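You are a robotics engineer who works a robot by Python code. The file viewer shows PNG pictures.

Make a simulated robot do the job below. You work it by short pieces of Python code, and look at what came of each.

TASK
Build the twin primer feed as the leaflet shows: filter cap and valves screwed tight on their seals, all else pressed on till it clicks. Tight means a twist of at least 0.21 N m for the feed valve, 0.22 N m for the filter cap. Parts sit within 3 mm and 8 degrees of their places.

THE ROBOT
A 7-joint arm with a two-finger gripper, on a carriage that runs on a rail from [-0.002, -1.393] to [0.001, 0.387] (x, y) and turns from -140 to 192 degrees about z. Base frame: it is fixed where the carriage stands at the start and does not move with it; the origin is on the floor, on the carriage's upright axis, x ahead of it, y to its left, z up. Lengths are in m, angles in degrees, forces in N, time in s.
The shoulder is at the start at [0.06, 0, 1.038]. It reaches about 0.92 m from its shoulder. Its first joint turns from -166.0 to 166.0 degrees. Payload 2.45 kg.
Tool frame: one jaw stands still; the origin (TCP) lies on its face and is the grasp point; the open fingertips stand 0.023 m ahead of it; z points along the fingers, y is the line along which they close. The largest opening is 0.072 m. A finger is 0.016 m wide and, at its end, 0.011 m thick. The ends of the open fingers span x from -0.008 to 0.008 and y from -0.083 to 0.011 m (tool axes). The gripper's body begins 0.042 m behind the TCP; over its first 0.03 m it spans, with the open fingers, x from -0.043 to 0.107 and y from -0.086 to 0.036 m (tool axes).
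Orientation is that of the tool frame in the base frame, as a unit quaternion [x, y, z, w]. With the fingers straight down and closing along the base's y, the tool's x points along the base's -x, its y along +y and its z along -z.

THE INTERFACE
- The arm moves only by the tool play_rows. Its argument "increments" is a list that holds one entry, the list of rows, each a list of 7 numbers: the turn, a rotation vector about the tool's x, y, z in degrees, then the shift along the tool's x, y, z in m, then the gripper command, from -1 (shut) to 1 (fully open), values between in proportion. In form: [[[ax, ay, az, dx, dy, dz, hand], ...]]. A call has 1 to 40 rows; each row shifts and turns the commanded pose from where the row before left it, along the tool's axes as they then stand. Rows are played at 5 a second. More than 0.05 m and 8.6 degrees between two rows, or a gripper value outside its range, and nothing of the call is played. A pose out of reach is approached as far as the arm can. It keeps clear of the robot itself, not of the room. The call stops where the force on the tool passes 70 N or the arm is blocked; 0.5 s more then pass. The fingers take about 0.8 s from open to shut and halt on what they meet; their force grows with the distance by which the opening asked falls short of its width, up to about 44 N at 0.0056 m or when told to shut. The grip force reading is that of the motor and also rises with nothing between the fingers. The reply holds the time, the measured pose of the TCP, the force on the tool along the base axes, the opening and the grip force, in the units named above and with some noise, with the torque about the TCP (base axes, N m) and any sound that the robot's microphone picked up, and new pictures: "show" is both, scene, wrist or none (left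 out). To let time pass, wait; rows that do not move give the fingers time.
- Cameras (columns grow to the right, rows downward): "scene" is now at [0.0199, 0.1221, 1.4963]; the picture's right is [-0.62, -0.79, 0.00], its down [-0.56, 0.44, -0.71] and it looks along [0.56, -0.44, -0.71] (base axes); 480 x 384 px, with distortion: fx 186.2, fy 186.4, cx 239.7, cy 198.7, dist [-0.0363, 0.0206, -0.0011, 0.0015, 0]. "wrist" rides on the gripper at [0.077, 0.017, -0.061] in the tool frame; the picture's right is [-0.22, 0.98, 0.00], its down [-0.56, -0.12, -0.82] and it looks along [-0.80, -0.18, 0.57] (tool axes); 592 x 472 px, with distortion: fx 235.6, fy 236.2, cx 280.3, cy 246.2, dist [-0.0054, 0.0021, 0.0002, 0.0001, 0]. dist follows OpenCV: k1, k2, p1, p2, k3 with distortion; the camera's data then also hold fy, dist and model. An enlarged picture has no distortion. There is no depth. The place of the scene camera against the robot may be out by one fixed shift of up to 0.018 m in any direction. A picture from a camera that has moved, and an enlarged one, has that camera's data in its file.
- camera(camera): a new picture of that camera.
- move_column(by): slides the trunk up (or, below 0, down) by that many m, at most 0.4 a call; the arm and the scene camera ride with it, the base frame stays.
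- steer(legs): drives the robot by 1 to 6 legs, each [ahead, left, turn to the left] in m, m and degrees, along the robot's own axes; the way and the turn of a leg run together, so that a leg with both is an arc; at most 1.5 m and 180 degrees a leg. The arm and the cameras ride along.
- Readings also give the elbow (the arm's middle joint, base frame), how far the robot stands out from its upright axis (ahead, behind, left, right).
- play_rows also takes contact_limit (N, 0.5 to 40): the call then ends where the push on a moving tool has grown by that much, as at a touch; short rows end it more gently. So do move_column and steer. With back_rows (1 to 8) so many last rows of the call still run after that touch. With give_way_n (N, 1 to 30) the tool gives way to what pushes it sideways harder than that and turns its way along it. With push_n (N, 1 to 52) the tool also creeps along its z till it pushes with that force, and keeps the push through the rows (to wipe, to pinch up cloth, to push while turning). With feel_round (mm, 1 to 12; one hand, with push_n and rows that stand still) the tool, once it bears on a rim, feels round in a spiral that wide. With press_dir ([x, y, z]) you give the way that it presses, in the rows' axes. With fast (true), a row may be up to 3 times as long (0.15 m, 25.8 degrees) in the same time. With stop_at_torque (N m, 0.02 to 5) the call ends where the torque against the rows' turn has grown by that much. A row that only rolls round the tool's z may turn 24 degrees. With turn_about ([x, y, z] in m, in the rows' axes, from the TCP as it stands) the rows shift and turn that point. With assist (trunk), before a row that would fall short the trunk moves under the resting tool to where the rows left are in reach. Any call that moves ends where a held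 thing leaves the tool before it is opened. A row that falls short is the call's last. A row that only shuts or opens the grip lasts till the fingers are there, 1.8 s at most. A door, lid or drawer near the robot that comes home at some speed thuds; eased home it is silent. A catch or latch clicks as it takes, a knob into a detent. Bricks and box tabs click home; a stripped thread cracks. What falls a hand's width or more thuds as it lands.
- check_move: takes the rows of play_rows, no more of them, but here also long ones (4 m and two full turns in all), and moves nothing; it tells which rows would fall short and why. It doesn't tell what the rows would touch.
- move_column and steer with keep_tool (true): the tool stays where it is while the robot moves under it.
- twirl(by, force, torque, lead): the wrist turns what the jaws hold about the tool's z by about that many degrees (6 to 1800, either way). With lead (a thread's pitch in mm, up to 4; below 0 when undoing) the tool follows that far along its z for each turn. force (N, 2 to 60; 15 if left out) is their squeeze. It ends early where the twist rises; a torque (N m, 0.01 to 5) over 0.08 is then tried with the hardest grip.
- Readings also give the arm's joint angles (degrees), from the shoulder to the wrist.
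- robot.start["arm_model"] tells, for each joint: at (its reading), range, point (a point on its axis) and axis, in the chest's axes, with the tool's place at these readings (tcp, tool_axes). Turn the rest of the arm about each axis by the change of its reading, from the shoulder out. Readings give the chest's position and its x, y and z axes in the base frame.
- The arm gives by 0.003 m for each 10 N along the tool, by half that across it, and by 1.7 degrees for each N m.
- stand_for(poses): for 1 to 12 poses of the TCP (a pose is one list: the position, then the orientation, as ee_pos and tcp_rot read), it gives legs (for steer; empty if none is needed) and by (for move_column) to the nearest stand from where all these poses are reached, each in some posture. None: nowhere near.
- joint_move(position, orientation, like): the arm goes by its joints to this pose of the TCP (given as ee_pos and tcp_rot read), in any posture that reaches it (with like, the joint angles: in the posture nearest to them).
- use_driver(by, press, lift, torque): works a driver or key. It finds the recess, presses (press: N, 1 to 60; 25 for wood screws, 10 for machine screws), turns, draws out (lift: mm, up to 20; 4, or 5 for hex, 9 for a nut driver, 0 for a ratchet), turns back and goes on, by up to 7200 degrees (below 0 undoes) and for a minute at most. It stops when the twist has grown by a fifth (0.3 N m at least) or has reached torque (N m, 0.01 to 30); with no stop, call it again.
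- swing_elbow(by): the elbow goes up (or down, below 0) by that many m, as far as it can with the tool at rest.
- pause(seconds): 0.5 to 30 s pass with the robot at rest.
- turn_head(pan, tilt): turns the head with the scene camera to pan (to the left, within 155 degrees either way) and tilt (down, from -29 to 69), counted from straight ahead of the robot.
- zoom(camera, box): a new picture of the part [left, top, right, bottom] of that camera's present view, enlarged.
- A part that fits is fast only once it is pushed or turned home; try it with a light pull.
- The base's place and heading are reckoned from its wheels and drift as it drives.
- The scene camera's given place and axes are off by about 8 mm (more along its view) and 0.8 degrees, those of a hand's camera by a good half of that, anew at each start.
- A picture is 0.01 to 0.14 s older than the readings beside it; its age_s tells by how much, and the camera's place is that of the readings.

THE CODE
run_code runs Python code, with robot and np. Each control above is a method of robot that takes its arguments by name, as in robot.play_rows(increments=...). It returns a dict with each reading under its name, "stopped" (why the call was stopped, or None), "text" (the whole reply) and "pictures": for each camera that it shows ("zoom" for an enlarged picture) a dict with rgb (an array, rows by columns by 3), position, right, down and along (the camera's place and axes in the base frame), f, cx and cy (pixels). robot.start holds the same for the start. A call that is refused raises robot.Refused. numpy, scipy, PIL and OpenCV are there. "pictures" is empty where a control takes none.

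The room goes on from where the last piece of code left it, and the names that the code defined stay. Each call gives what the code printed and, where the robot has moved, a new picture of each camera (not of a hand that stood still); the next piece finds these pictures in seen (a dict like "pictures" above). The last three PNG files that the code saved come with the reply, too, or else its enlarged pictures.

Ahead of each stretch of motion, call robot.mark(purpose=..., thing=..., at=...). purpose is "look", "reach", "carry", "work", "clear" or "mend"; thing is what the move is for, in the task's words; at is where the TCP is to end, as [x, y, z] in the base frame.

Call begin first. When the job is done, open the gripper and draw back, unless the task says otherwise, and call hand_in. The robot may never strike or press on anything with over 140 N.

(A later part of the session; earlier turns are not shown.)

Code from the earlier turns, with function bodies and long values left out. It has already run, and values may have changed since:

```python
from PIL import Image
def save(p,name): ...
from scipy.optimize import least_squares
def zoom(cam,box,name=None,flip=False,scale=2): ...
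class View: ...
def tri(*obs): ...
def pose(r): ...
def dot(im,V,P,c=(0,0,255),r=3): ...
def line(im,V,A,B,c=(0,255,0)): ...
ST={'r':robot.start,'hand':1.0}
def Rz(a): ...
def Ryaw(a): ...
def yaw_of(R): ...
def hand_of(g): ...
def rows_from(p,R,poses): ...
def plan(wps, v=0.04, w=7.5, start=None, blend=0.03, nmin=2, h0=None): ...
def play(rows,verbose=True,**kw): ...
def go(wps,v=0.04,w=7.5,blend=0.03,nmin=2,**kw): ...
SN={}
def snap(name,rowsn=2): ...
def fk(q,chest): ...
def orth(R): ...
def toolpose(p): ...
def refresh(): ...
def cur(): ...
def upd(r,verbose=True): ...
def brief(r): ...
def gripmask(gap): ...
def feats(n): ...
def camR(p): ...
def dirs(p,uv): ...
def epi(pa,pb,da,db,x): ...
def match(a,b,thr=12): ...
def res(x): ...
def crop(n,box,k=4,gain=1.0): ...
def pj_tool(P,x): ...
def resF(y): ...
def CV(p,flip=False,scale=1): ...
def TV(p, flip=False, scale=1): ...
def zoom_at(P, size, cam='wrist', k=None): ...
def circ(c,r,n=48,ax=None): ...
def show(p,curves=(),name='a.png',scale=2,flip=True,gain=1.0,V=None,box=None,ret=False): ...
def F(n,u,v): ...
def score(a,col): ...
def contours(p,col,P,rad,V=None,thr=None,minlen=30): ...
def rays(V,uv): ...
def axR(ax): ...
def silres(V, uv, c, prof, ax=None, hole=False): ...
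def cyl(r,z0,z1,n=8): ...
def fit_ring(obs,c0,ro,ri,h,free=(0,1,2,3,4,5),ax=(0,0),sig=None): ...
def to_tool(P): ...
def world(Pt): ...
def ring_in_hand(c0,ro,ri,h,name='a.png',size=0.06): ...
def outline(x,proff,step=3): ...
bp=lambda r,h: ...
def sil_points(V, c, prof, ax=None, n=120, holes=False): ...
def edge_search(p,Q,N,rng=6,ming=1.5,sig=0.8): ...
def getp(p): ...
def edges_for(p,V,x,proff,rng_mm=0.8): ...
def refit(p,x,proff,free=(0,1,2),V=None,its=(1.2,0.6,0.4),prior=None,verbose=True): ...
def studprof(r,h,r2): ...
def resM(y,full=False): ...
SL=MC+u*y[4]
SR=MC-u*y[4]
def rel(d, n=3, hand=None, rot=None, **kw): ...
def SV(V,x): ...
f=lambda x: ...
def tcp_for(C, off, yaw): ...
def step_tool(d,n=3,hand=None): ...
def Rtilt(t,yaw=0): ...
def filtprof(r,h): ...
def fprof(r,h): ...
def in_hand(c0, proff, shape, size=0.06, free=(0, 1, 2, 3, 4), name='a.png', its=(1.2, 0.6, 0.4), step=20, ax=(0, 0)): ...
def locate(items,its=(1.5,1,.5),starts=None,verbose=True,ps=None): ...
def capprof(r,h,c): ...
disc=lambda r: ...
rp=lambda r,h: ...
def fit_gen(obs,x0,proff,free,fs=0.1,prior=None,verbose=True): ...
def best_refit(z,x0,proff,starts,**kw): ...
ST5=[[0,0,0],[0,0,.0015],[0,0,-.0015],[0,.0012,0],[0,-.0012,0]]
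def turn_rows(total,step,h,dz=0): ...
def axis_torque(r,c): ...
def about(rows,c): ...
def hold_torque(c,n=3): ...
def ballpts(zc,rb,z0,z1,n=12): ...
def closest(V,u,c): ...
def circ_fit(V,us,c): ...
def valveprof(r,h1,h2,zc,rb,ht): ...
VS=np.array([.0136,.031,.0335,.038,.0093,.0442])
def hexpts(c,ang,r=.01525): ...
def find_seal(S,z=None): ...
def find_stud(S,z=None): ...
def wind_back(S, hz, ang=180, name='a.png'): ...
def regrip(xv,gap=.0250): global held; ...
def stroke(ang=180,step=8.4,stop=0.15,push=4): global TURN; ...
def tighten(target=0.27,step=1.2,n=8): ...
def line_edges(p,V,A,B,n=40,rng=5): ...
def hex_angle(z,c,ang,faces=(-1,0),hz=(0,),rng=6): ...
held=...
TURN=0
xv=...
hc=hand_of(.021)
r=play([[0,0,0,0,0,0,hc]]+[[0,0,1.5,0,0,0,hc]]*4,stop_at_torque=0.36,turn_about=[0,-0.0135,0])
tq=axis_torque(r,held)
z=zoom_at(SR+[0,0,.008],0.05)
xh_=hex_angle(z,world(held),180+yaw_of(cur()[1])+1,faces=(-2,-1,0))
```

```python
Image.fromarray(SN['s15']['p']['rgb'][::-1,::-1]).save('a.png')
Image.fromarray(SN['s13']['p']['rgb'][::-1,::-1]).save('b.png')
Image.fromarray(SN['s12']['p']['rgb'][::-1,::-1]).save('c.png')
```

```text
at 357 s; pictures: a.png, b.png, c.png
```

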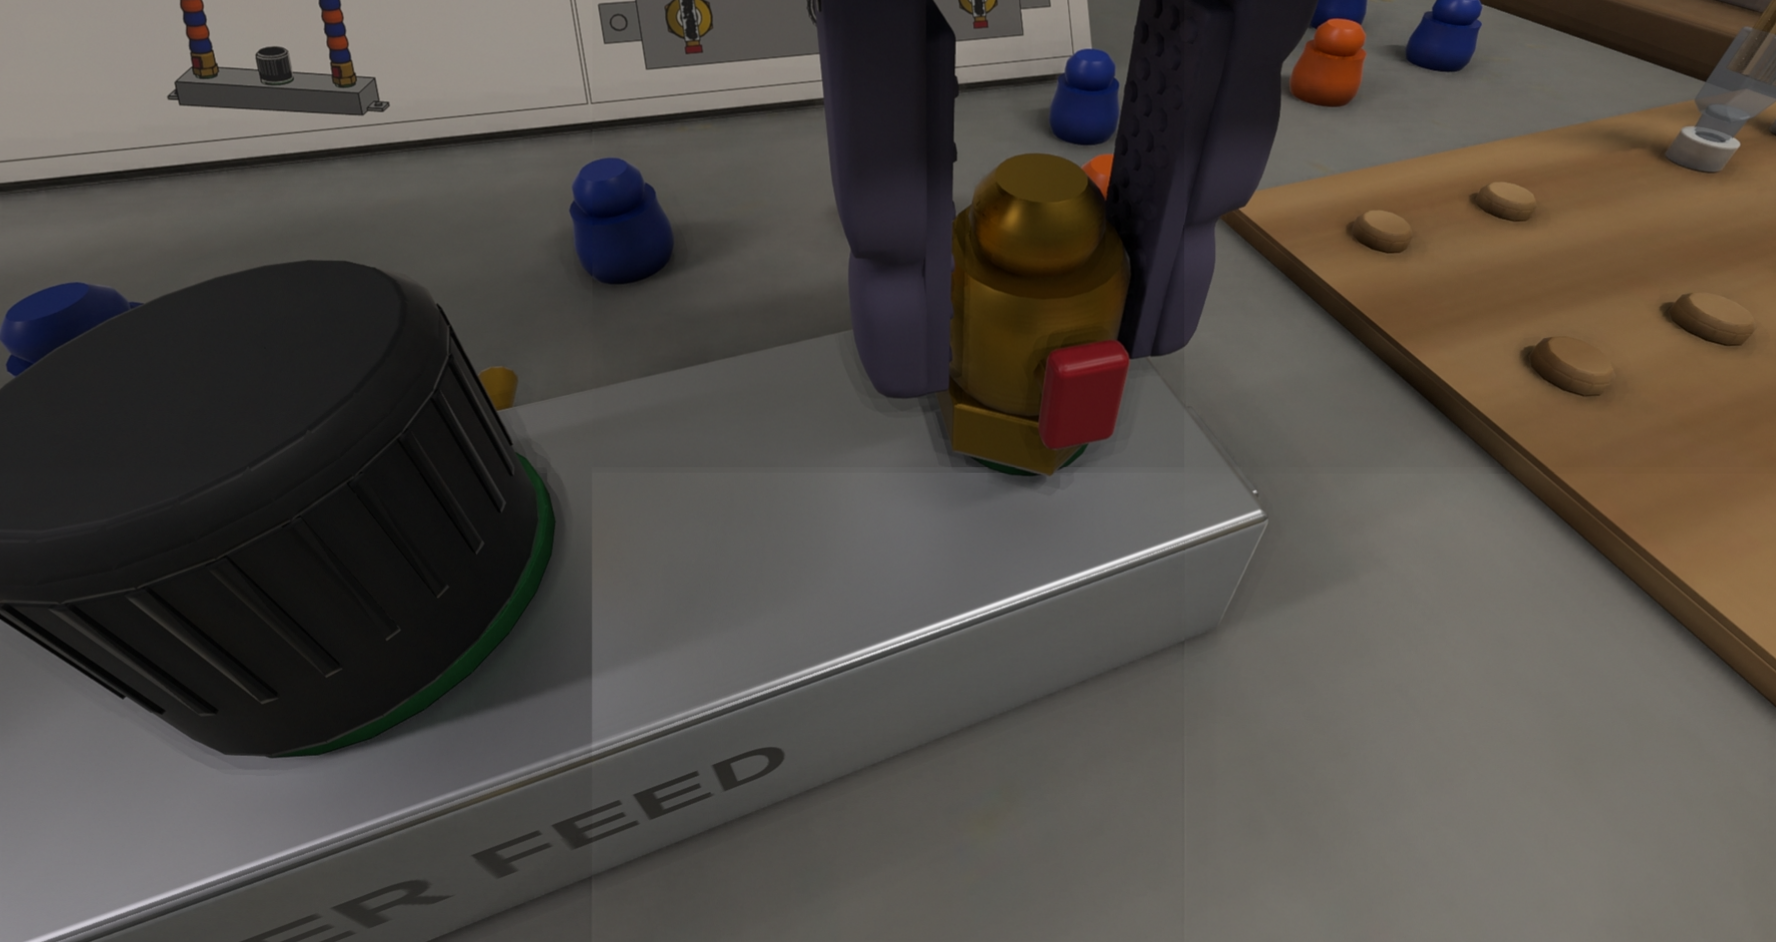

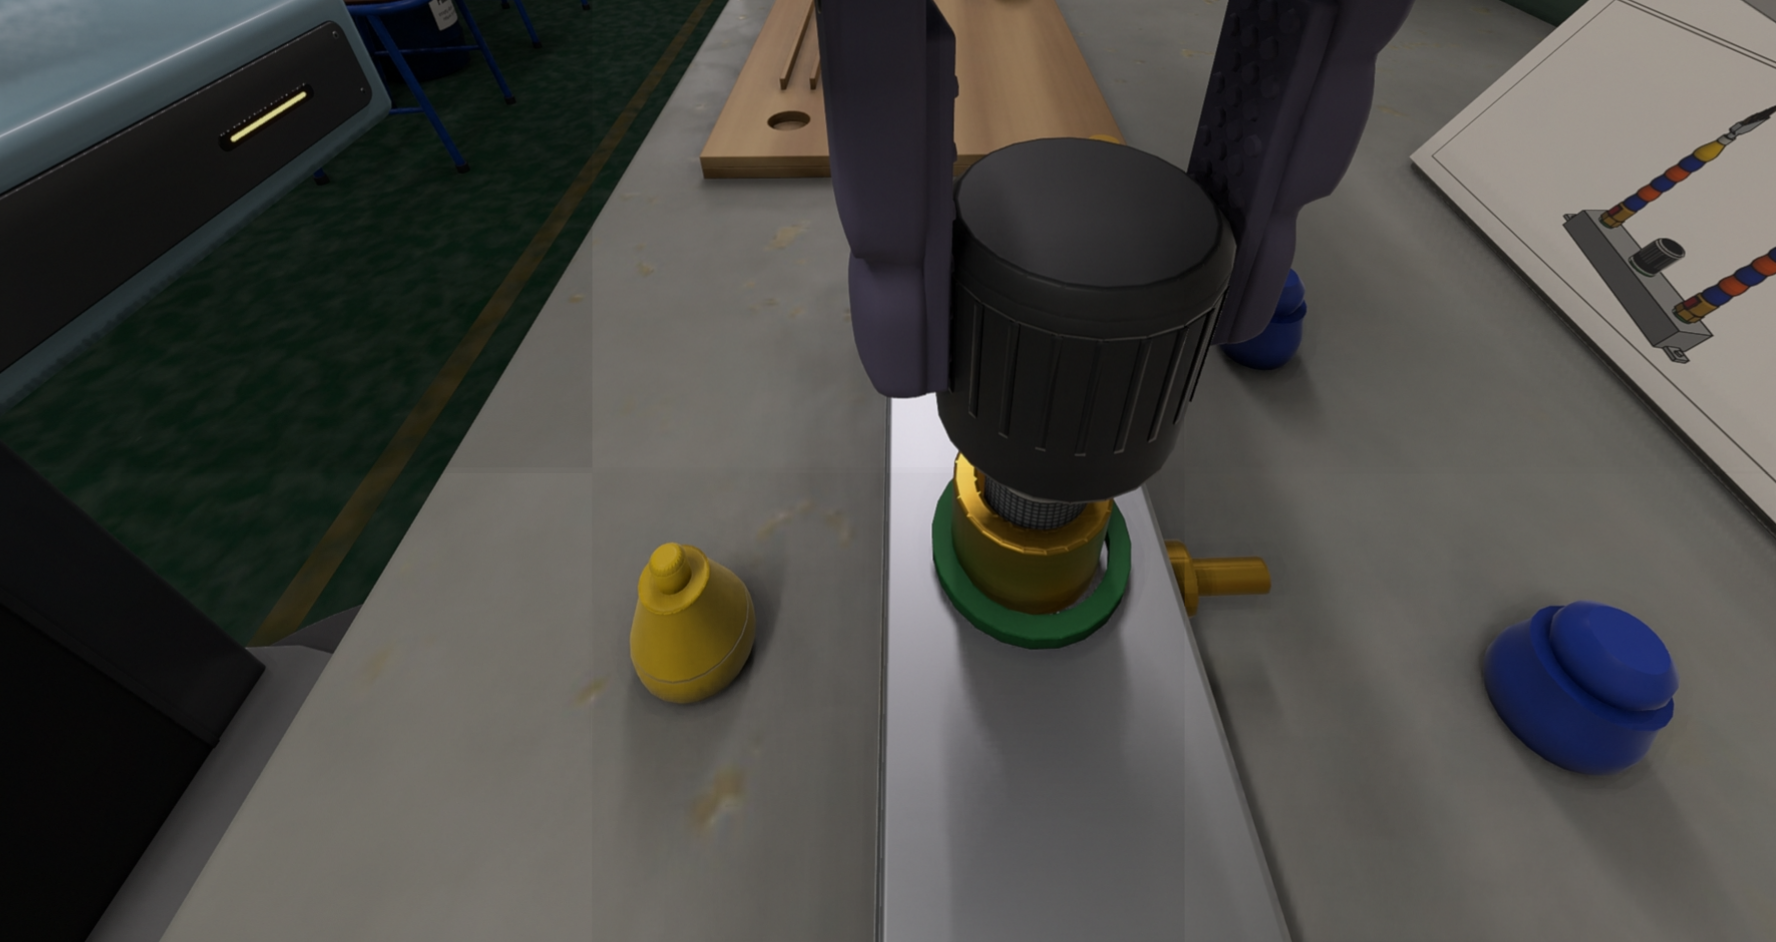

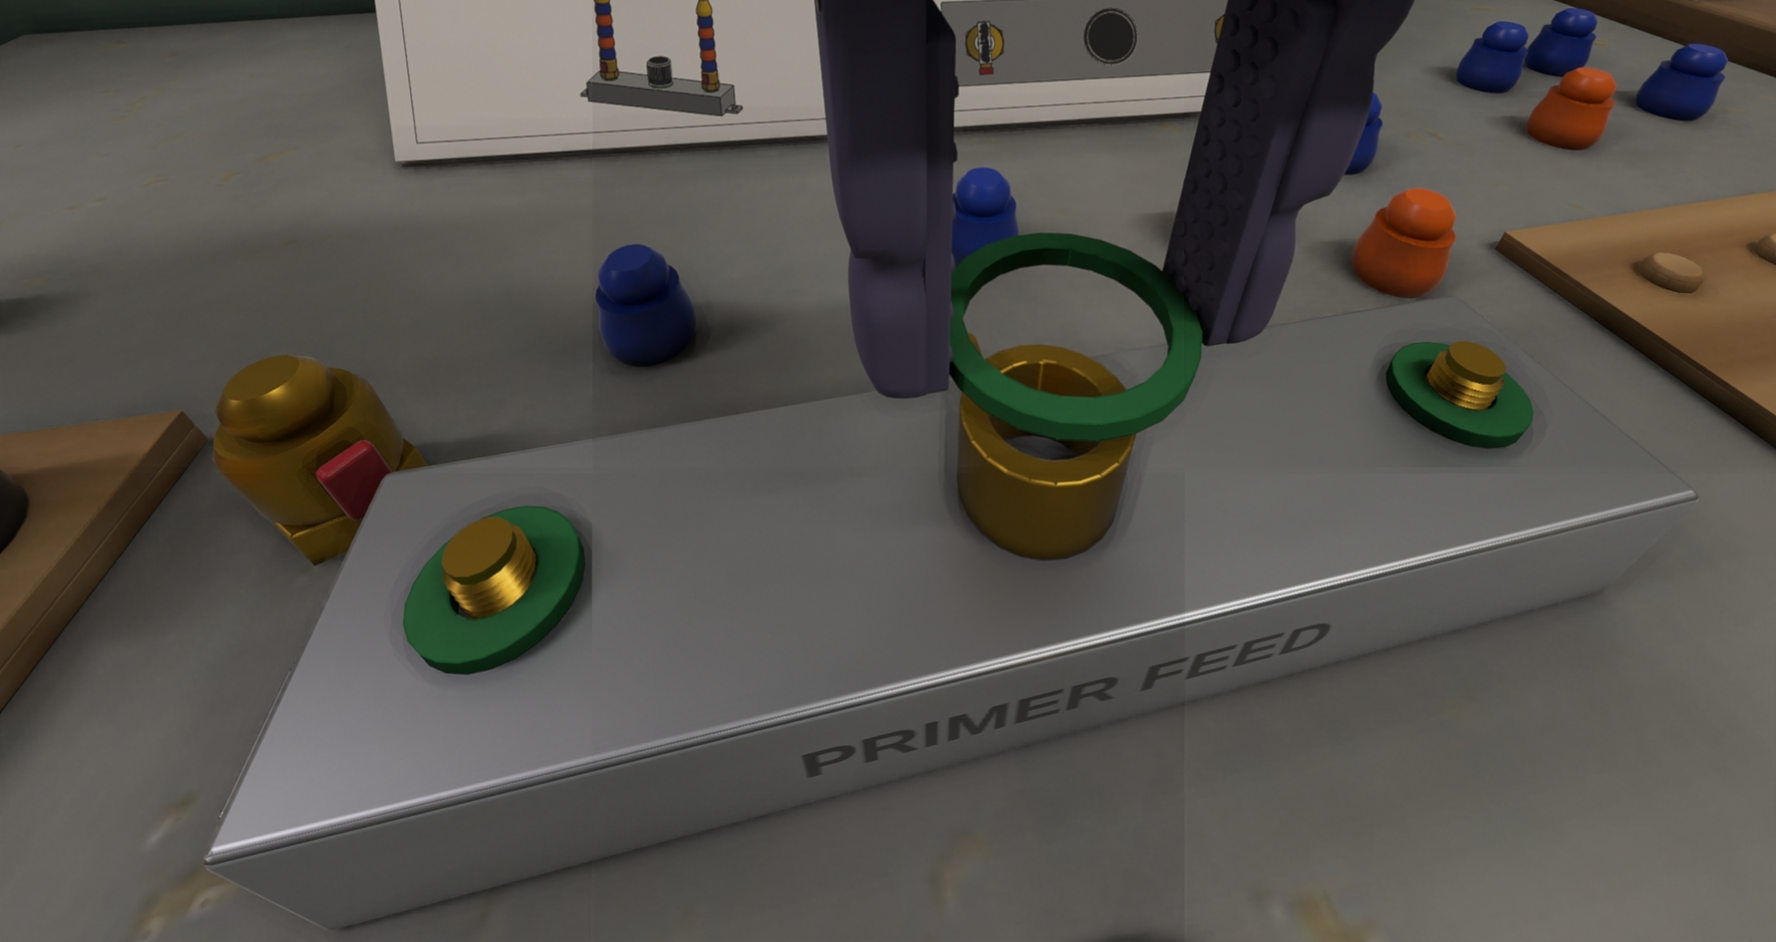

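```python
def linkprof(r0,r1,h1,r2,h2,zc,rb,ht):
    return np.r_[np.c_[np.linspace(r0,r1,6),np.linspace(0,h1,6)],np.c_[np.linspace(r1,r2,8),np.linspace(h1,h2,8)][1:],ballpts(zc,rb,h2+.0002,ht,10)]
LS=[.0115,.0135,.007,.011,.0185,.0235,.0093,.0295]
B2=np.array([0.620,-0.297,0.8003]);B1=np.array([0.600,-0.187,0.8003])
ims=[]
for n,P in [('s13',B2),('s15',B2),('s12',B1),('s14',B1),('s8',B1),('s5',B1)]:
    V=CV(n);q=V.proj(P+[0,0,.014])[0];print(n,q,np.linalg.norm(V.o-P))
    if 0<q[0]<1776 and 0<q[1]<SN[n]['p']['rgb'].shape[0]:
        im=show(n,outline(np.r_[P,0,0,LS],linkprof,30),box=[q[0]-130,q[1]-130,q[0]+130,q[1]+130],ret=True,gain=1.5,scale=2)
        c=np.zeros((520,520,3),np.uint8);c[:im.shape[0],:im.shape[1]]=im[:520,:520];ims.append(c)
Image.fromarray(np.hstack(ims)).save('a.png')
```

```text
s13 [191.5261 258.5813] 0.23474648118581112
s15 [1157.3291  727.5249] 0.23331963173614906
s12 [1130.6224  644.523 ] 0.23821336144520217
s14 [885.1509 733.9677] 0.21966236877830303
s8 [1561.7099  611.3089] 0.2732682227290781
s5 [838.0307 704.6759] 0.22740364409017702
at 357 s; pictures: none, as the robot has not moved
```

```python
def grid(ims,name='a.png',cols=3):
    h=max(i.shape[0] for i in ims);w=max(i.shape[1] for i in ims);rows=(len(ims)+cols-1)//cols
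    M=np.zeros((h*rows,w*min(cols,len(ims)),3),np.uint8)
    for k,i in enumerate(ims): M[k//cols*h:k//cols*h+i.shape[0],k%cols*w:k%cols*w+i.shape[1]]=i
    Image.fromarray(M).save(name)
grid(ims)
```

```text
at 357 s; pictures: a.png
```

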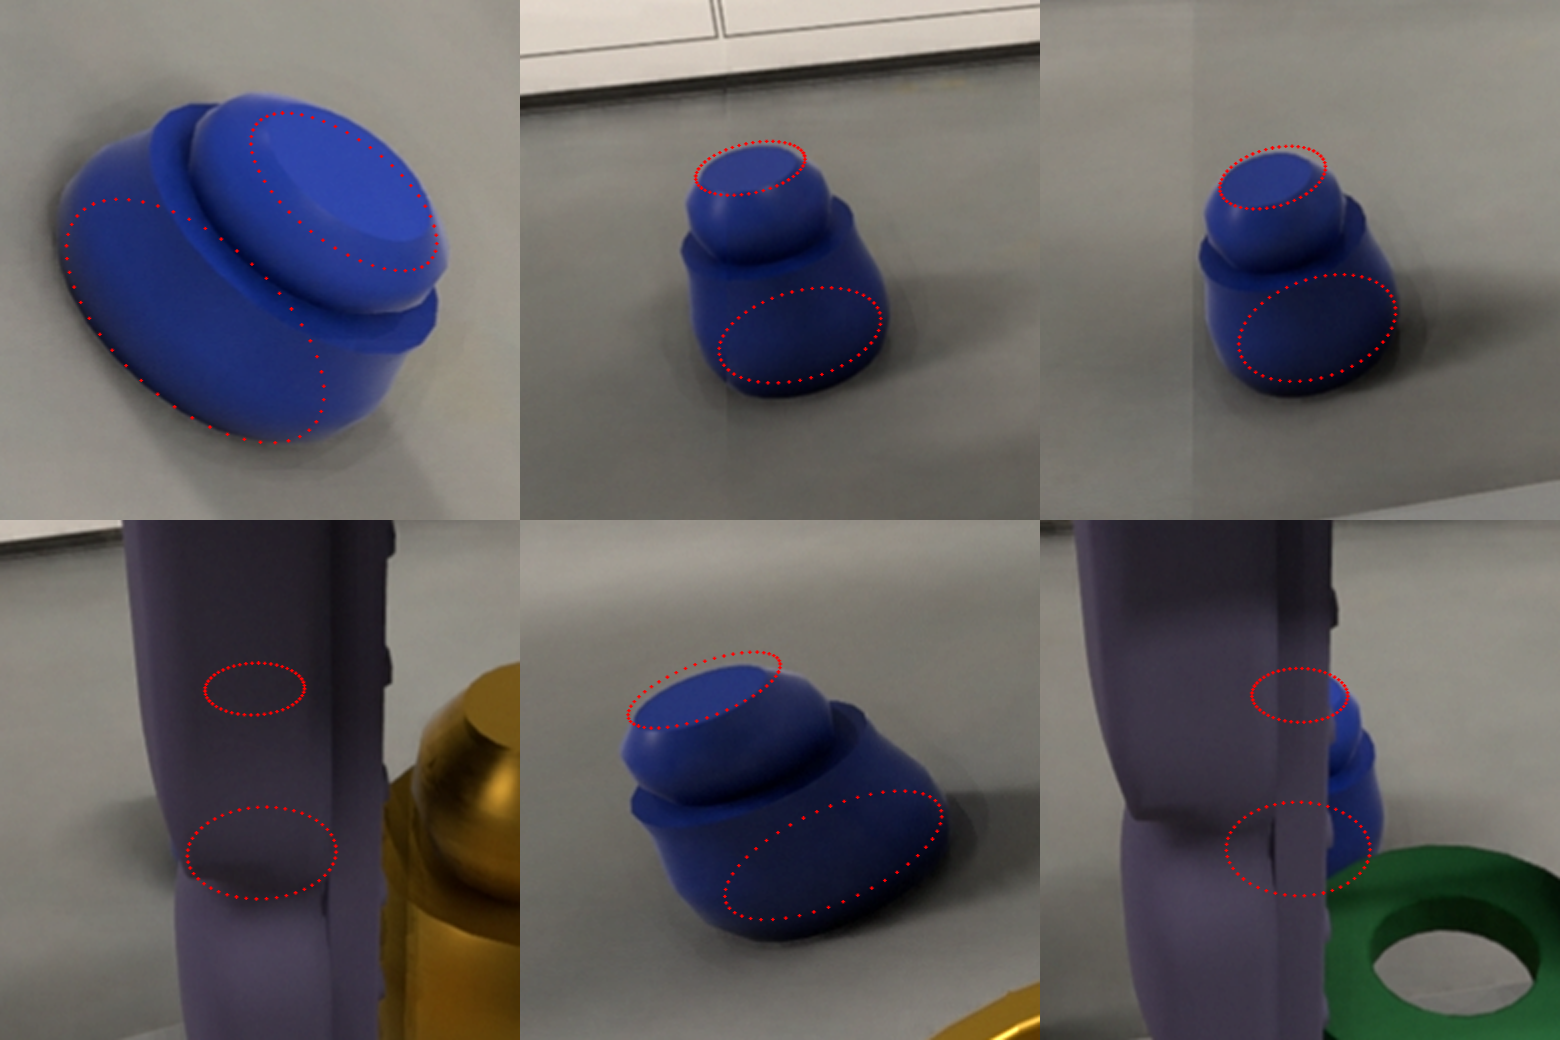

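```python
def linkprof(r0,ra,rb_,rc,rd,r2,h2,zc,rb,ht):
    zs=np.array([0,.003,.006,.010,.014,h2]);rs=np.array([r0,ra,rb_,rc,rd,r2])
    z=np.linspace(0,h2,20)
    from scipy.interpolate import PchipInterpolator as PI
    return np.r_[np.c_[PI(zs,rs)(z),z],ballpts(zc,rb,h2+.0002,ht,12)]
LS=np.array([.012,.013,.0135,.013,.012,.0115,.0185,.023,.0093,.0295])
items=[('s13',B2),('s15',B2),('s12',B1),('s8',B1)]
obs=[]
for n,P in items:
    c,_=contours(n,'blue',P+[0,0,.014],.025); obs.append((CV(n),c))
def f(y):
    sh=y[:10];pr=linkprof(*sh);o=[]
    for k,(V,c) in enumerate(obs):
        P=y[10+3*k:13+3*k];o.append(silres(V,c,P,pr)*1000);o.append([(P[2]-.8003)*1000*.7])
    o.append([(sh[8]-.0093)*3000])
    return np.concatenate(o)
y0=np.r_[LS,np.concatenate([P for n,P in items])]
s=least_squares(f,y0,loss='soft_l1',f_scale=.3,x_scale=.001);print(s.x[:10].round(4),s.x[10:].reshape(-1,3),np.median(abs(s.fun)))
for it in range(2):
    obs=[(CV(n),edges_for(SN[n]['p'],CV(n),np.r_[s.x[10+3*k:13+3*k],0,0,s.x[:10]],linkprof,.6)) for k,(n,P) in enumerate(items)]
    s=least_squares(f,s.x,loss='cauchy',f_scale=.15,x_scale=.001);print(s.x[:10].round(4),s.x[10:].reshape(-1,3),np.median(abs(s.fun)))
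ims=[]
for k,(n,P) in enumerate(items):
    V=CV(n);q=V.proj(P+[0,0,.014])[0]
    ims.append(show(n,outline(np.r_[s.x[10+3*k:13+3*k],0,0,s.x[:10]],linkprof,19),box=[q[0]-130,q[1]-130,q[0]+130,q[1]+130],ret=True,gain=1.5,scale=2))
grid(ims,cols=2)
```

```text
[0.0103 0.011  0.0118 0.0109 0.0101 0.0104 0.0176 0.0237 0.0085 0.0299] [[ 0.6136 -0.2991  0.8085]
 [ 0.6102 -0.2983  0.8047]
 [ 0.5943 -0.1875  0.8031]
 [ 0.5964 -0.189   0.8009]] 0.2692328103706777
[0.0106 0.0113 0.0121 0.0112 0.0104 0.0106 0.0172 0.0238 0.0087 0.0301] [[ 0.6145 -0.2987  0.8075]
 [ 0.6084 -0.2987  0.8057]
 [ 0.5946 -0.1874  0.8032]
 [ 0.5973 -0.1881  0.8002]] 0.08154603990998163
[0.011  0.0118 0.0124 0.0114 0.0107 0.0108 0.0169 0.0234 0.0088 0.0298] [[ 0.6149 -0.2985  0.8073]
 [ 0.6082 -0.2988  0.8062]
 [ 0.5948 -0.1874  0.8035]
 [ 0.5977 -0.1879  0.8003]] 0.07961064856371755
at 357 s; pictures: a.png
```

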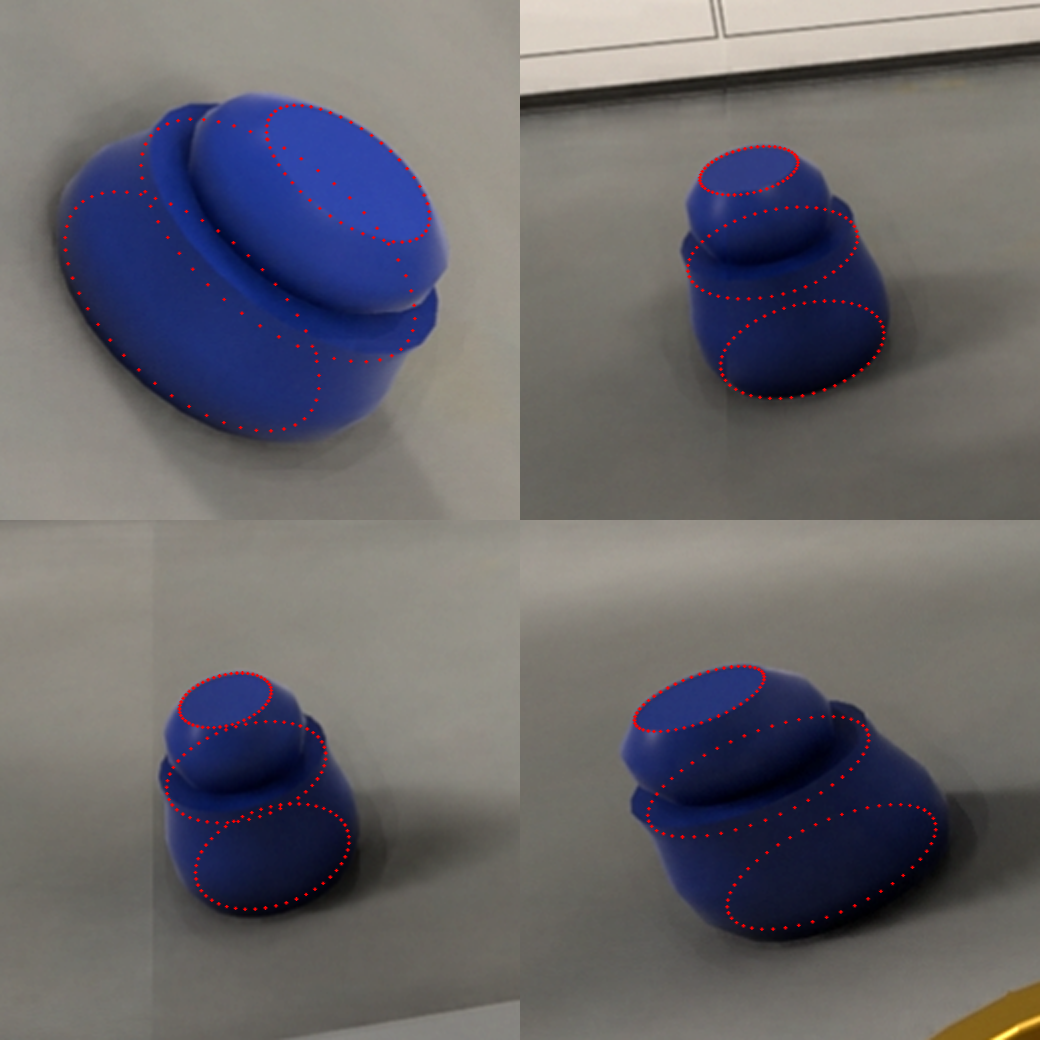

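```python
obs=[]
for n,P in items:
    c,_=contours(n,'blue',P+[0,0,.014],.025); obs.append((CV(n),c))
def f(y):
    sh=y[:10];pr=linkprof(*sh);o=[]
    for k,(V,c) in enumerate(obs):
        P=np.r_[y[10+2*k:12+2*k],.8003];o.append(silres(V,c,P,pr)*1000)
    return np.concatenate(o)
LS=np.array([.012,.013,.0135,.013,.012,.0115,.020,.0245,.0093,.0305])
y0=np.r_[LS,np.concatenate([P[:2] for n,P in items])]
s=least_squares(f,y0,loss='soft_l1',f_scale=.3,x_scale=.001);print(s.x[:10].round(4),s.x[10:].reshape(-1,2),np.median(abs(s.fun)))
s.x[6]=.0205
for it in range(3):
    obs=[(CV(n),edges_for(SN[n]['p'],CV(n),np.r_[s.x[10+2*k:12+2*k],.8003,0,0,s.x[:10]],linkprof,.8)) for k,(n,P) in enumerate(items)]
    s=least_squares(f,s.x,loss='cauchy',f_scale=.25,x_scale=.001);print(s.x[:10].round(4),s.x[10:].reshape(-1,2),np.median(abs(s.fun)))
ims=[]
for k,(n,P) in enumerate(items):
    V=CV(n);q=V.proj(P+[0,0,.014])[0]
    ims.append(show(n,outline(np.r_[s.x[10+2*k:12+2*k],.8003,0,0,s.x[:10]],linkprof,19),box=[q[0]-130,q[1]-130,q[0]+130,q[1]+130],ret=True,gain=1.5,scale=2))
grid(ims,cols=2)
```

```text
[0.011  0.0113 0.0121 0.0111 0.0103 0.0108 0.0184 0.0245 0.0084 0.0299] [[ 0.6206 -0.2961]
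 [ 0.6168 -0.2971]
 [ 0.5976 -0.1865]
 [ 0.5972 -0.1883]] 0.32457951272830815
[0.0111 0.0118 0.0125 0.0115 0.0106 0.0111 0.0203 0.0245 0.0088 0.0296] [[ 0.6204 -0.2961]
 [ 0.6163 -0.2972]
 [ 0.598  -0.1864]
 [ 0.5971 -0.1884]] 0.10435374030618429
[0.0116 0.0123 0.0129 0.0118 0.011  0.0113 0.0197 0.0239 0.0091 0.0291] [[ 0.6206 -0.2959]
 [ 0.6165 -0.2973]
 [ 0.5986 -0.1864]
 [ 0.5976 -0.1881]] 0.09477807570156517
[0.0121 0.0128 0.0131 0.0122 0.0113 0.0114 0.0192 0.0233 0.0092 0.0289] [[ 0.6211 -0.2957]
 [ 0.6171 -0.2972]
 [ 0.5991 -0.1863]
 [ 0.598  -0.1878]] 0.09814491859478078
at 357 s; pictures: a.png
```

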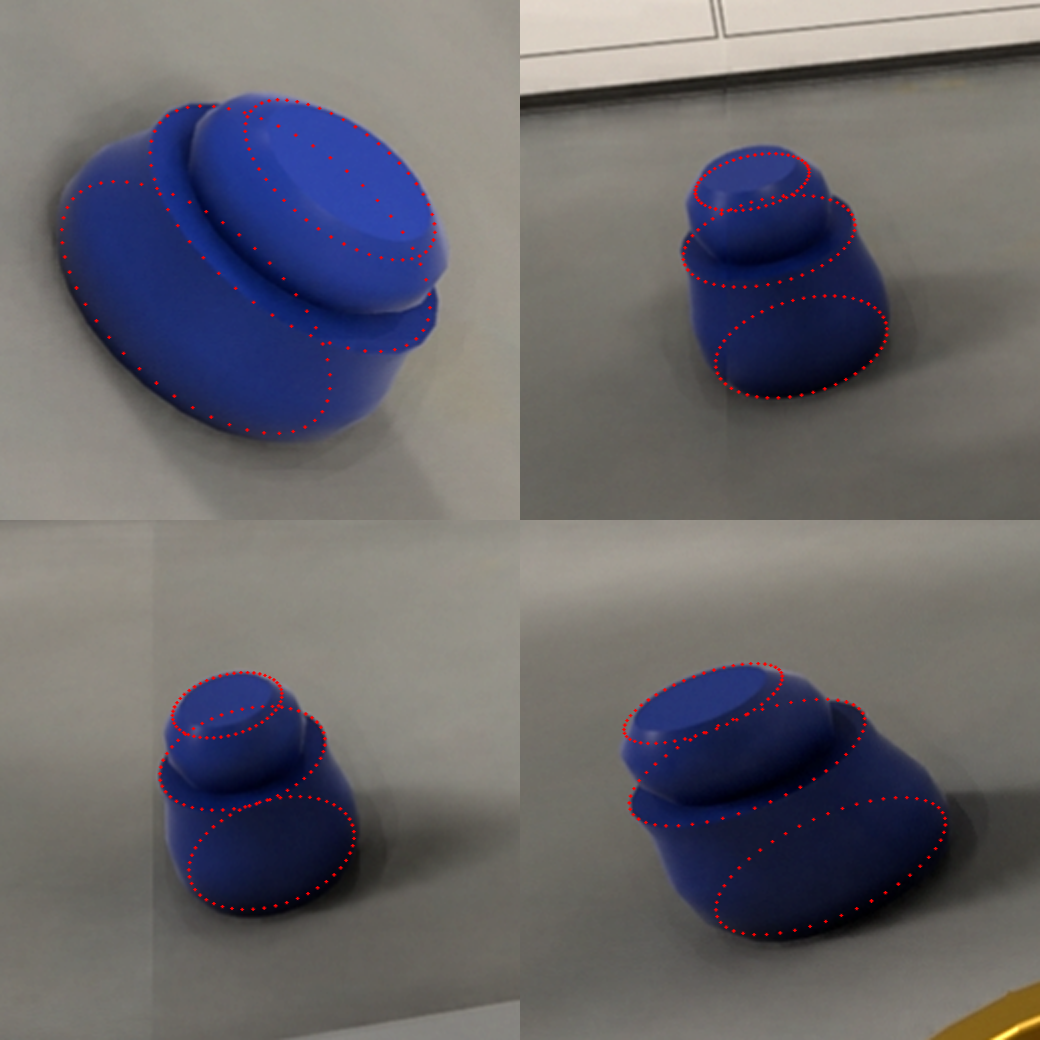

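```python
LS=s.x[:10].copy()
sc=robot.camera(camera='scene')['pictures']['scene']
Image.fromarray(sc['rgb']).resize((1440,1152),Image.LANCZOS).save('a.png')
print({k:sc[k] for k in sc if k!='rgb'})
print(ST['r']['text'])
print([ (j['range'],j['at']) for j in robot.start['arm_model']['joints']] if 'joints' in robot.start['arm_model'] else robot.start['arm_model'])
```

```text
{'position': array([ 0.0199, -0.0613,  1.4989]), 'right': array([-0.6156, -0.788 , -0.0001]), 'down': array([-0.5569,  0.4352, -0.7075]), 'along': array([ 0.5576, -0.4355, -0.7067]), 'f': 186.2, 'cx': 239.7, 'cy': 198.7, 'fy': 186.4, 'dist': array([-0.0363,  0.0206, -0.0011,  0.0015,  0.    ]), 'model': 'radial', 'age_s': 0.022}
time_s: 357.1
ee_pos: [0.5037, -0.3562, 0.8772]
tcp_rot: [0.055, 0.998, -0.001, 0.001]
wrist_force: [-1.1, -2.4, 0.8]
torque: [0.14, 0.0, 0.37]
finger_gap: 0.0266
grasp_force: 42.0
joint angles: [18.7, 40.0, -3.3, 112.2, -3.9, 32.3, -26.9]
elbow: [0.3326, -0.2763, 1.3299]
joints allow a turn about the tool's z of: [320.0, -190.0]
trunk travel left (down, up): [-0.524, 0.066]
robot x, y, heading: [0.0017, -0.1873, -0.2]
stands out: [0.566, 0.228, 0.78, 1.42]
chest position: [-0.0006, -0.1837, 1.0403]
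chest axes: [[1.0, 0.0, 0.0], [0.0, 1.0, 0.0001], [0.0, -0.0001, 1.0]]
head pan, tilt: [-38.0, 45.0]
{'at': [39.43, 13.33, -34.07, 111.47, -9.76, 67.71, -96.04], 'range': [[-164.0, 164.0], [-84.0, 118.0], [-147.0, 147.0], [2.0, 147.0], [-164.0, 164.0], [-164.0, 164.0], [-172.0, 172.0]], 'point': [[0.06, 0.0, -0.1684], [0.06, 0.0, 0.0], [0.0817, -0.0178, 0.1185], [0.1425, -0.0956, 0.3876], [0.1716, -0.1996, 0.3642], [0.212, -0.3816, 0.2466], [0.212, -0.3816, 0.1766]], 'axis': [[0.0, 0.0, -1.0], [0.6351, 0.7725, 0.0], [0.1781, -0.1464, 0.9731], [0.9471, 0.2937, -0.1291], [0.1832, -0.8255, -0.5339], [0.8612, -0.0914, -0.5], [0.0002, -0.0008, -1.0]], 'slides': [False, False, False, False, False, False, False], 'tcp': [0.212, -0.3817, 0.065], 'tool_axes': [[-1.0, -0.0001, -0.0002], [-0.0001, 1.0, -0.0008], [0.0002, -0.0008, -1.0]]}
at 357 s; pictures: a.png
```

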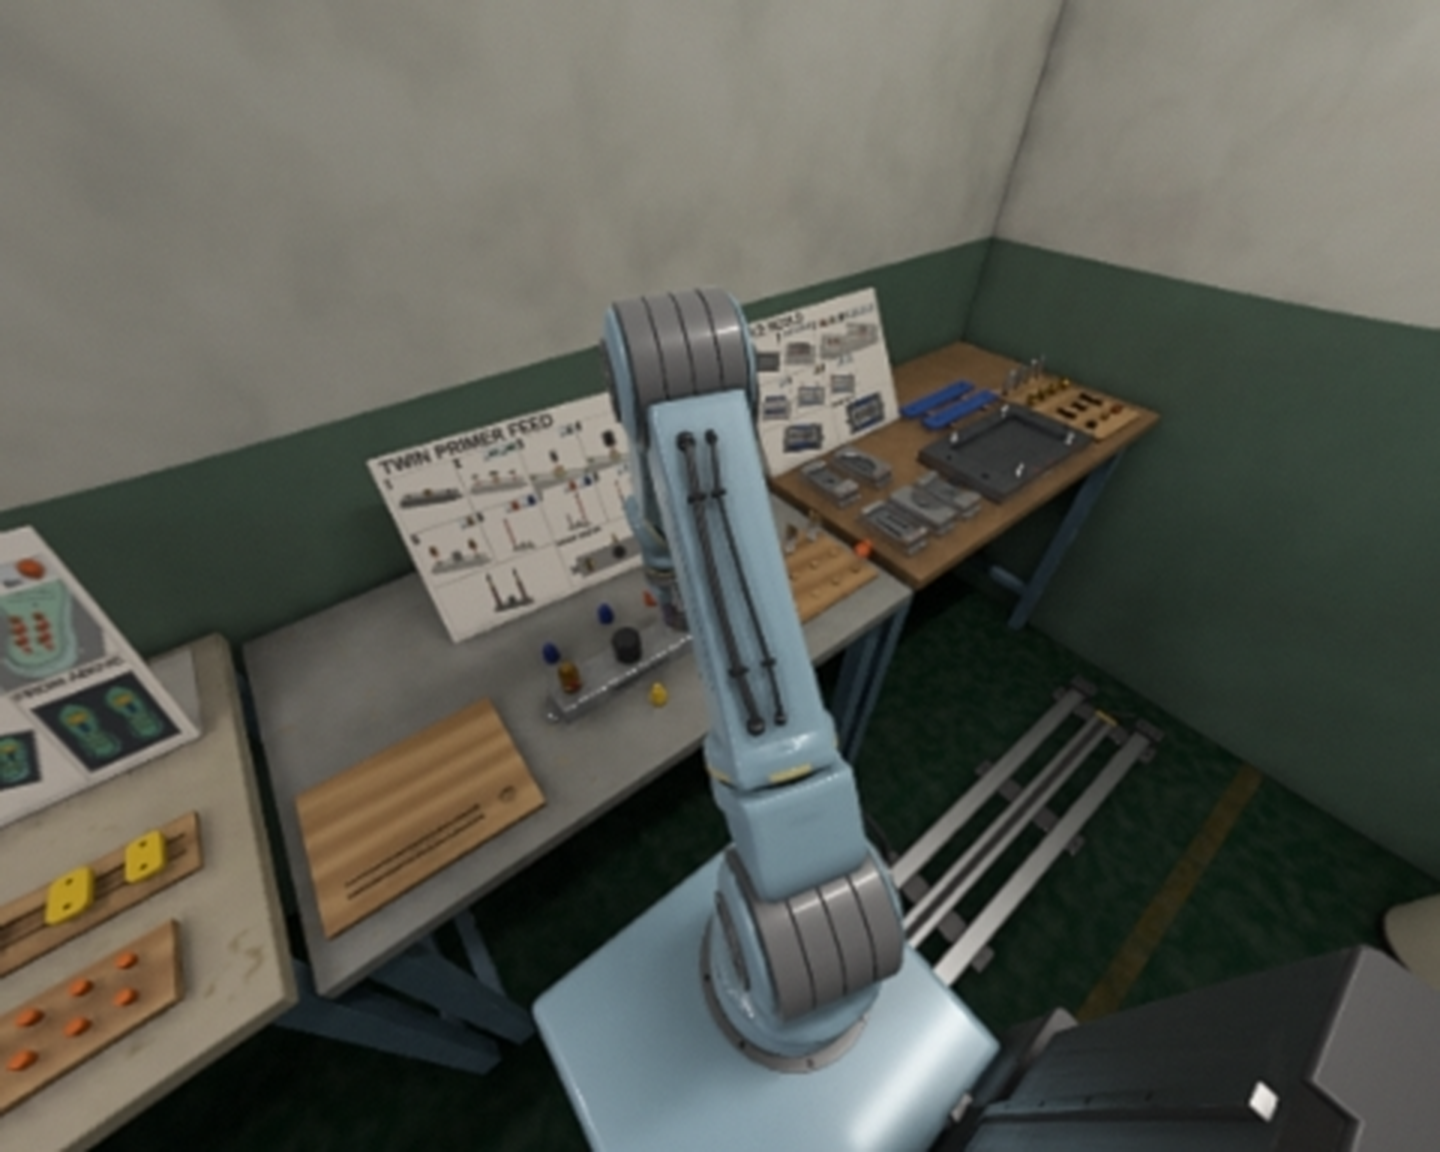

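```python
B1=np.array([0.5986,-0.1870,0.8003]);B2=np.array([0.6190,-0.2965,0.8003])
p0,R0=cur()
robot.mark(purpose='clear',thing='right feed valve',at=list(map(float,p0+[0,0.004,0.045])))
play([[0,0,0,0,0.0015,0,hand_of(.032)],[0,0,0,0,0.0025,0,hand_of(.038)]])
p0,R0=cur()
H=tcp_for(B1,[0,-0.017,0.023+0.040],90)
robot.mark(purpose='reach',thing='blue link 1 for the left tower',at=list(map(float,H)))
wps=[(p0+[0,0,0.055],R0,hand_of(.040)),(np.r_[H[:2],0.925],Ryaw(90),None),(H,Ryaw(90),None)]
rows=plan(wps,blend=.025);print(len(rows));print(robot.check_move(increments=[rows])['text'])
play(rows)
z=zoom_at(B1+[0,0,.014],.06)
x,e=refit(z,np.r_[B1,0,0,LS],linkprof,free=(0,1,2),its=(2,1.2,.6,.4))
show(z,outline(x,linkprof,19),name='a.png',gain=1.4)
print(to_tool(x[:3]))
```

```text
t=358.0 p=[ 0.5048 -0.3512  0.8775] (ee [0.505, -0.3511, 0.878]) yaw=-7.18 z=[ 0.0008 -0.0011 -1.    ] F=[0.0, 0.3, 1.0] T=[0.03, 0.0, 0.0] gap=0.0378 gf=0.1 stop=None q=[18.0, 40.0, -3.6, 112.2, -3.6, 32.3, -26.0] {}
18
every row is in reach
t=362.0 p=[ 0.5825 -0.1861  0.8611] (ee [0.5811, -0.1861, 0.8638]) yaw=89.73 z=[ 0.0043  0.0003 -1.    ] F=[-0.3, 0.1, 0.3] T=[0.02, -0.02, 0.0] gap=0.0396 gf=0.1 stop=None q=[12.4, 46.9, 17.5, 102.4, -33.1, 39.6, -81.0] {}
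fit [ 0.5986 -0.1867  0.8022  0.      0.      0.0121  0.0128  0.0131  0.0122  0.0113  0.0114  0.0192  0.0233  0.0092  0.0289] med res mm 0.065 inl 0.79 score 70
[ 0.0006 -0.0158  0.059 ]
at 362 s; pictures: scene, wrist, a.png
```

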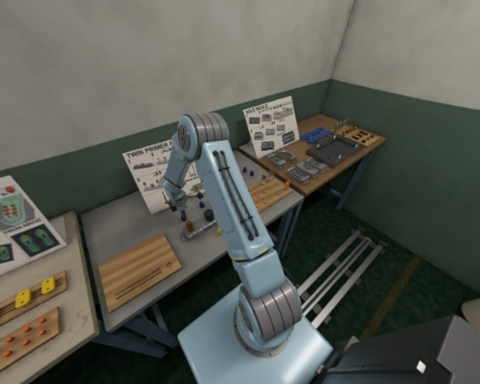

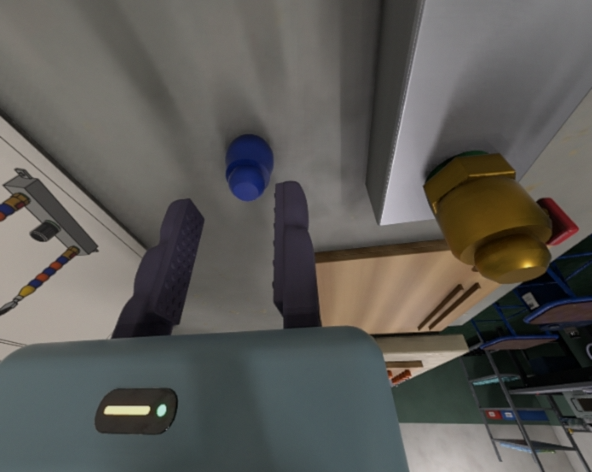

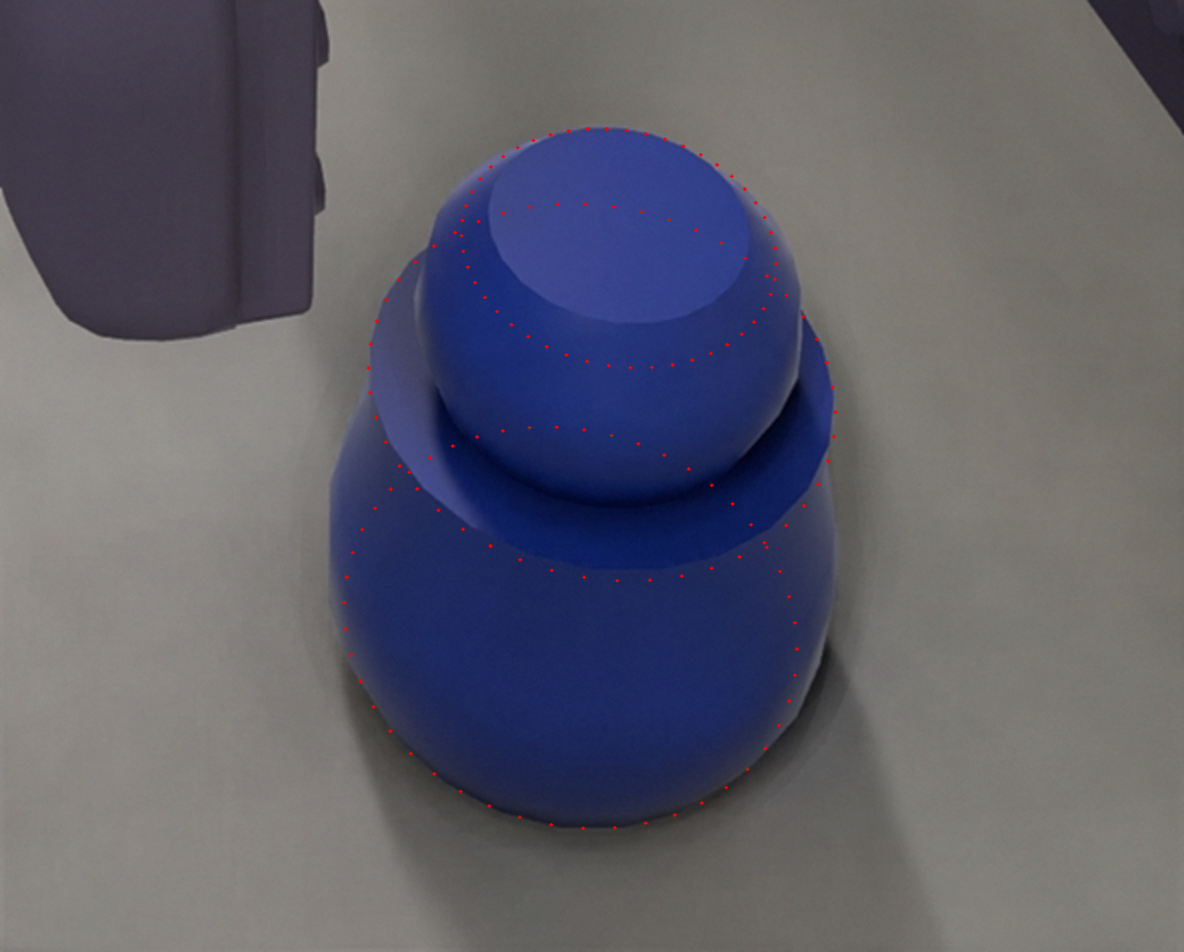

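```python
VL=np.r_[SL[:2],0.8402]
zv=zoom_at(VL+[0,0,.025],.08)
xv=best_refit(zv,np.r_[VL,0,0,VS],valveprof,ST5,its=(2,1.2,.6,.4))
show(zv,outline(xv,valveprof,20),name='b.png',gain=1.4)
def linkprof(r0,ra,rb_,rc,rd,r2,h2,zc,rb,ht,rt):
    zs=np.array([0,.003,.006,.010,.014,h2]);rs=np.array([r0,ra,rb_,rc,rd,r2])
    z=np.linspace(0,h2,20)
    return np.r_[np.c_[PI(zs,rs)(z),z],ballpts(zc,rb,h2+.0015,zc+.0035,8),[[(rt+np.sqrt(rb**2-.0035**2))/2+.0002,(ht+zc+.0035)/2],[rt,ht]]]
from scipy.interpolate import PchipInterpolator as PI
LS=np.r_[LS[:6],.0195,.0238,.0093,.0300,.006]
V=CV(z)
x=np.r_[x[:3],0,0,LS]
def disc_pts(z,V,c,r,rng=6):
    C=circ(c,r,60);Q=V.proj(C);N=Q-Q.mean(0);T=np.roll(Q,-1,0)-np.roll(Q,1,0);N2=np.c_[T[:,1],-T[:,0]];N2/=np.linalg.norm(N2,axis=1)[:,None]
    if np.mean(np.sum(N*N2,1))<0:N2=-N2
    return edge_search(z,Q,N2,rng=rng,ming=1.0)
for it in range(3):
    e=edges_for(z,V,x,linkprof,.6); et=disc_pts(z,V,x[:3]+[0,0,x[14]],x[15],10 if it==0 else 5); es=disc_pts(z,V,x[:3]+[0,0,x[11]],x[10],6)
    es=es[es[:,1]<V.proj(x[:3]+[0,0,x[11]])[0][1]+20]
    def f(y):
        c=np.r_[y[:2],x[2]];sh=y[2:];pr=linkprof(*sh)
        return np.r_[silres(V,e,c,pr)*1000,silres(V,et,c+[0,0,sh[9]],disc(sh[10]))*1000,silres(V,es,c+[0,0,sh[6]],disc(sh[5]))*1000,(sh-LS)*300]
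    s=least_squares(f,np.r_[x[:2],x[5:]],loss='cauchy',f_scale=.15,x_scale=.001);x=np.r_[s.x[:2],x[2],0,0,s.x[2:]];print(x,np.median(abs(s.fun)))
pr=linkprof(*x[5:])
show(z,[circ(x[:3]+[0,0,pr[i,1]],pr[i,0]) for i in (0,6,19,23,29)],name='a.png',gain=1.4)
print(to_tool(x[:3]),to_tool(xv[:3]))
```

```text
best [ 0.5051 -0.1794  0.8396  0.      0.      0.0136  0.031   0.0335  0.038   0.0093  0.0442] score 68
[ 0.5985 -0.1867  0.8022  0.      0.      0.012   0.0128  0.0131  0.0125  0.0111  0.0112  0.0199  0.0228  0.0095  0.0304  0.006 ] 0.03210851604447405
[ 0.5985 -0.1867  0.8022  0.      0.      0.012   0.0128  0.013   0.0125  0.0111  0.0112  0.0199  0.0227  0.0095  0.0304  0.006 ] 0.031040203062065612
[ 0.5985 -0.1867  0.8022  0.      0.      0.012   0.0128  0.013   0.0125  0.0111  0.0112  0.0199  0.0227  0.0095  0.0304  0.006 ] 0.030458335993106322
[ 0.0006 -0.0157  0.059 ] [-0.0063  0.0775  0.0211]
at 362 s; pictures: b.png, a.png
```

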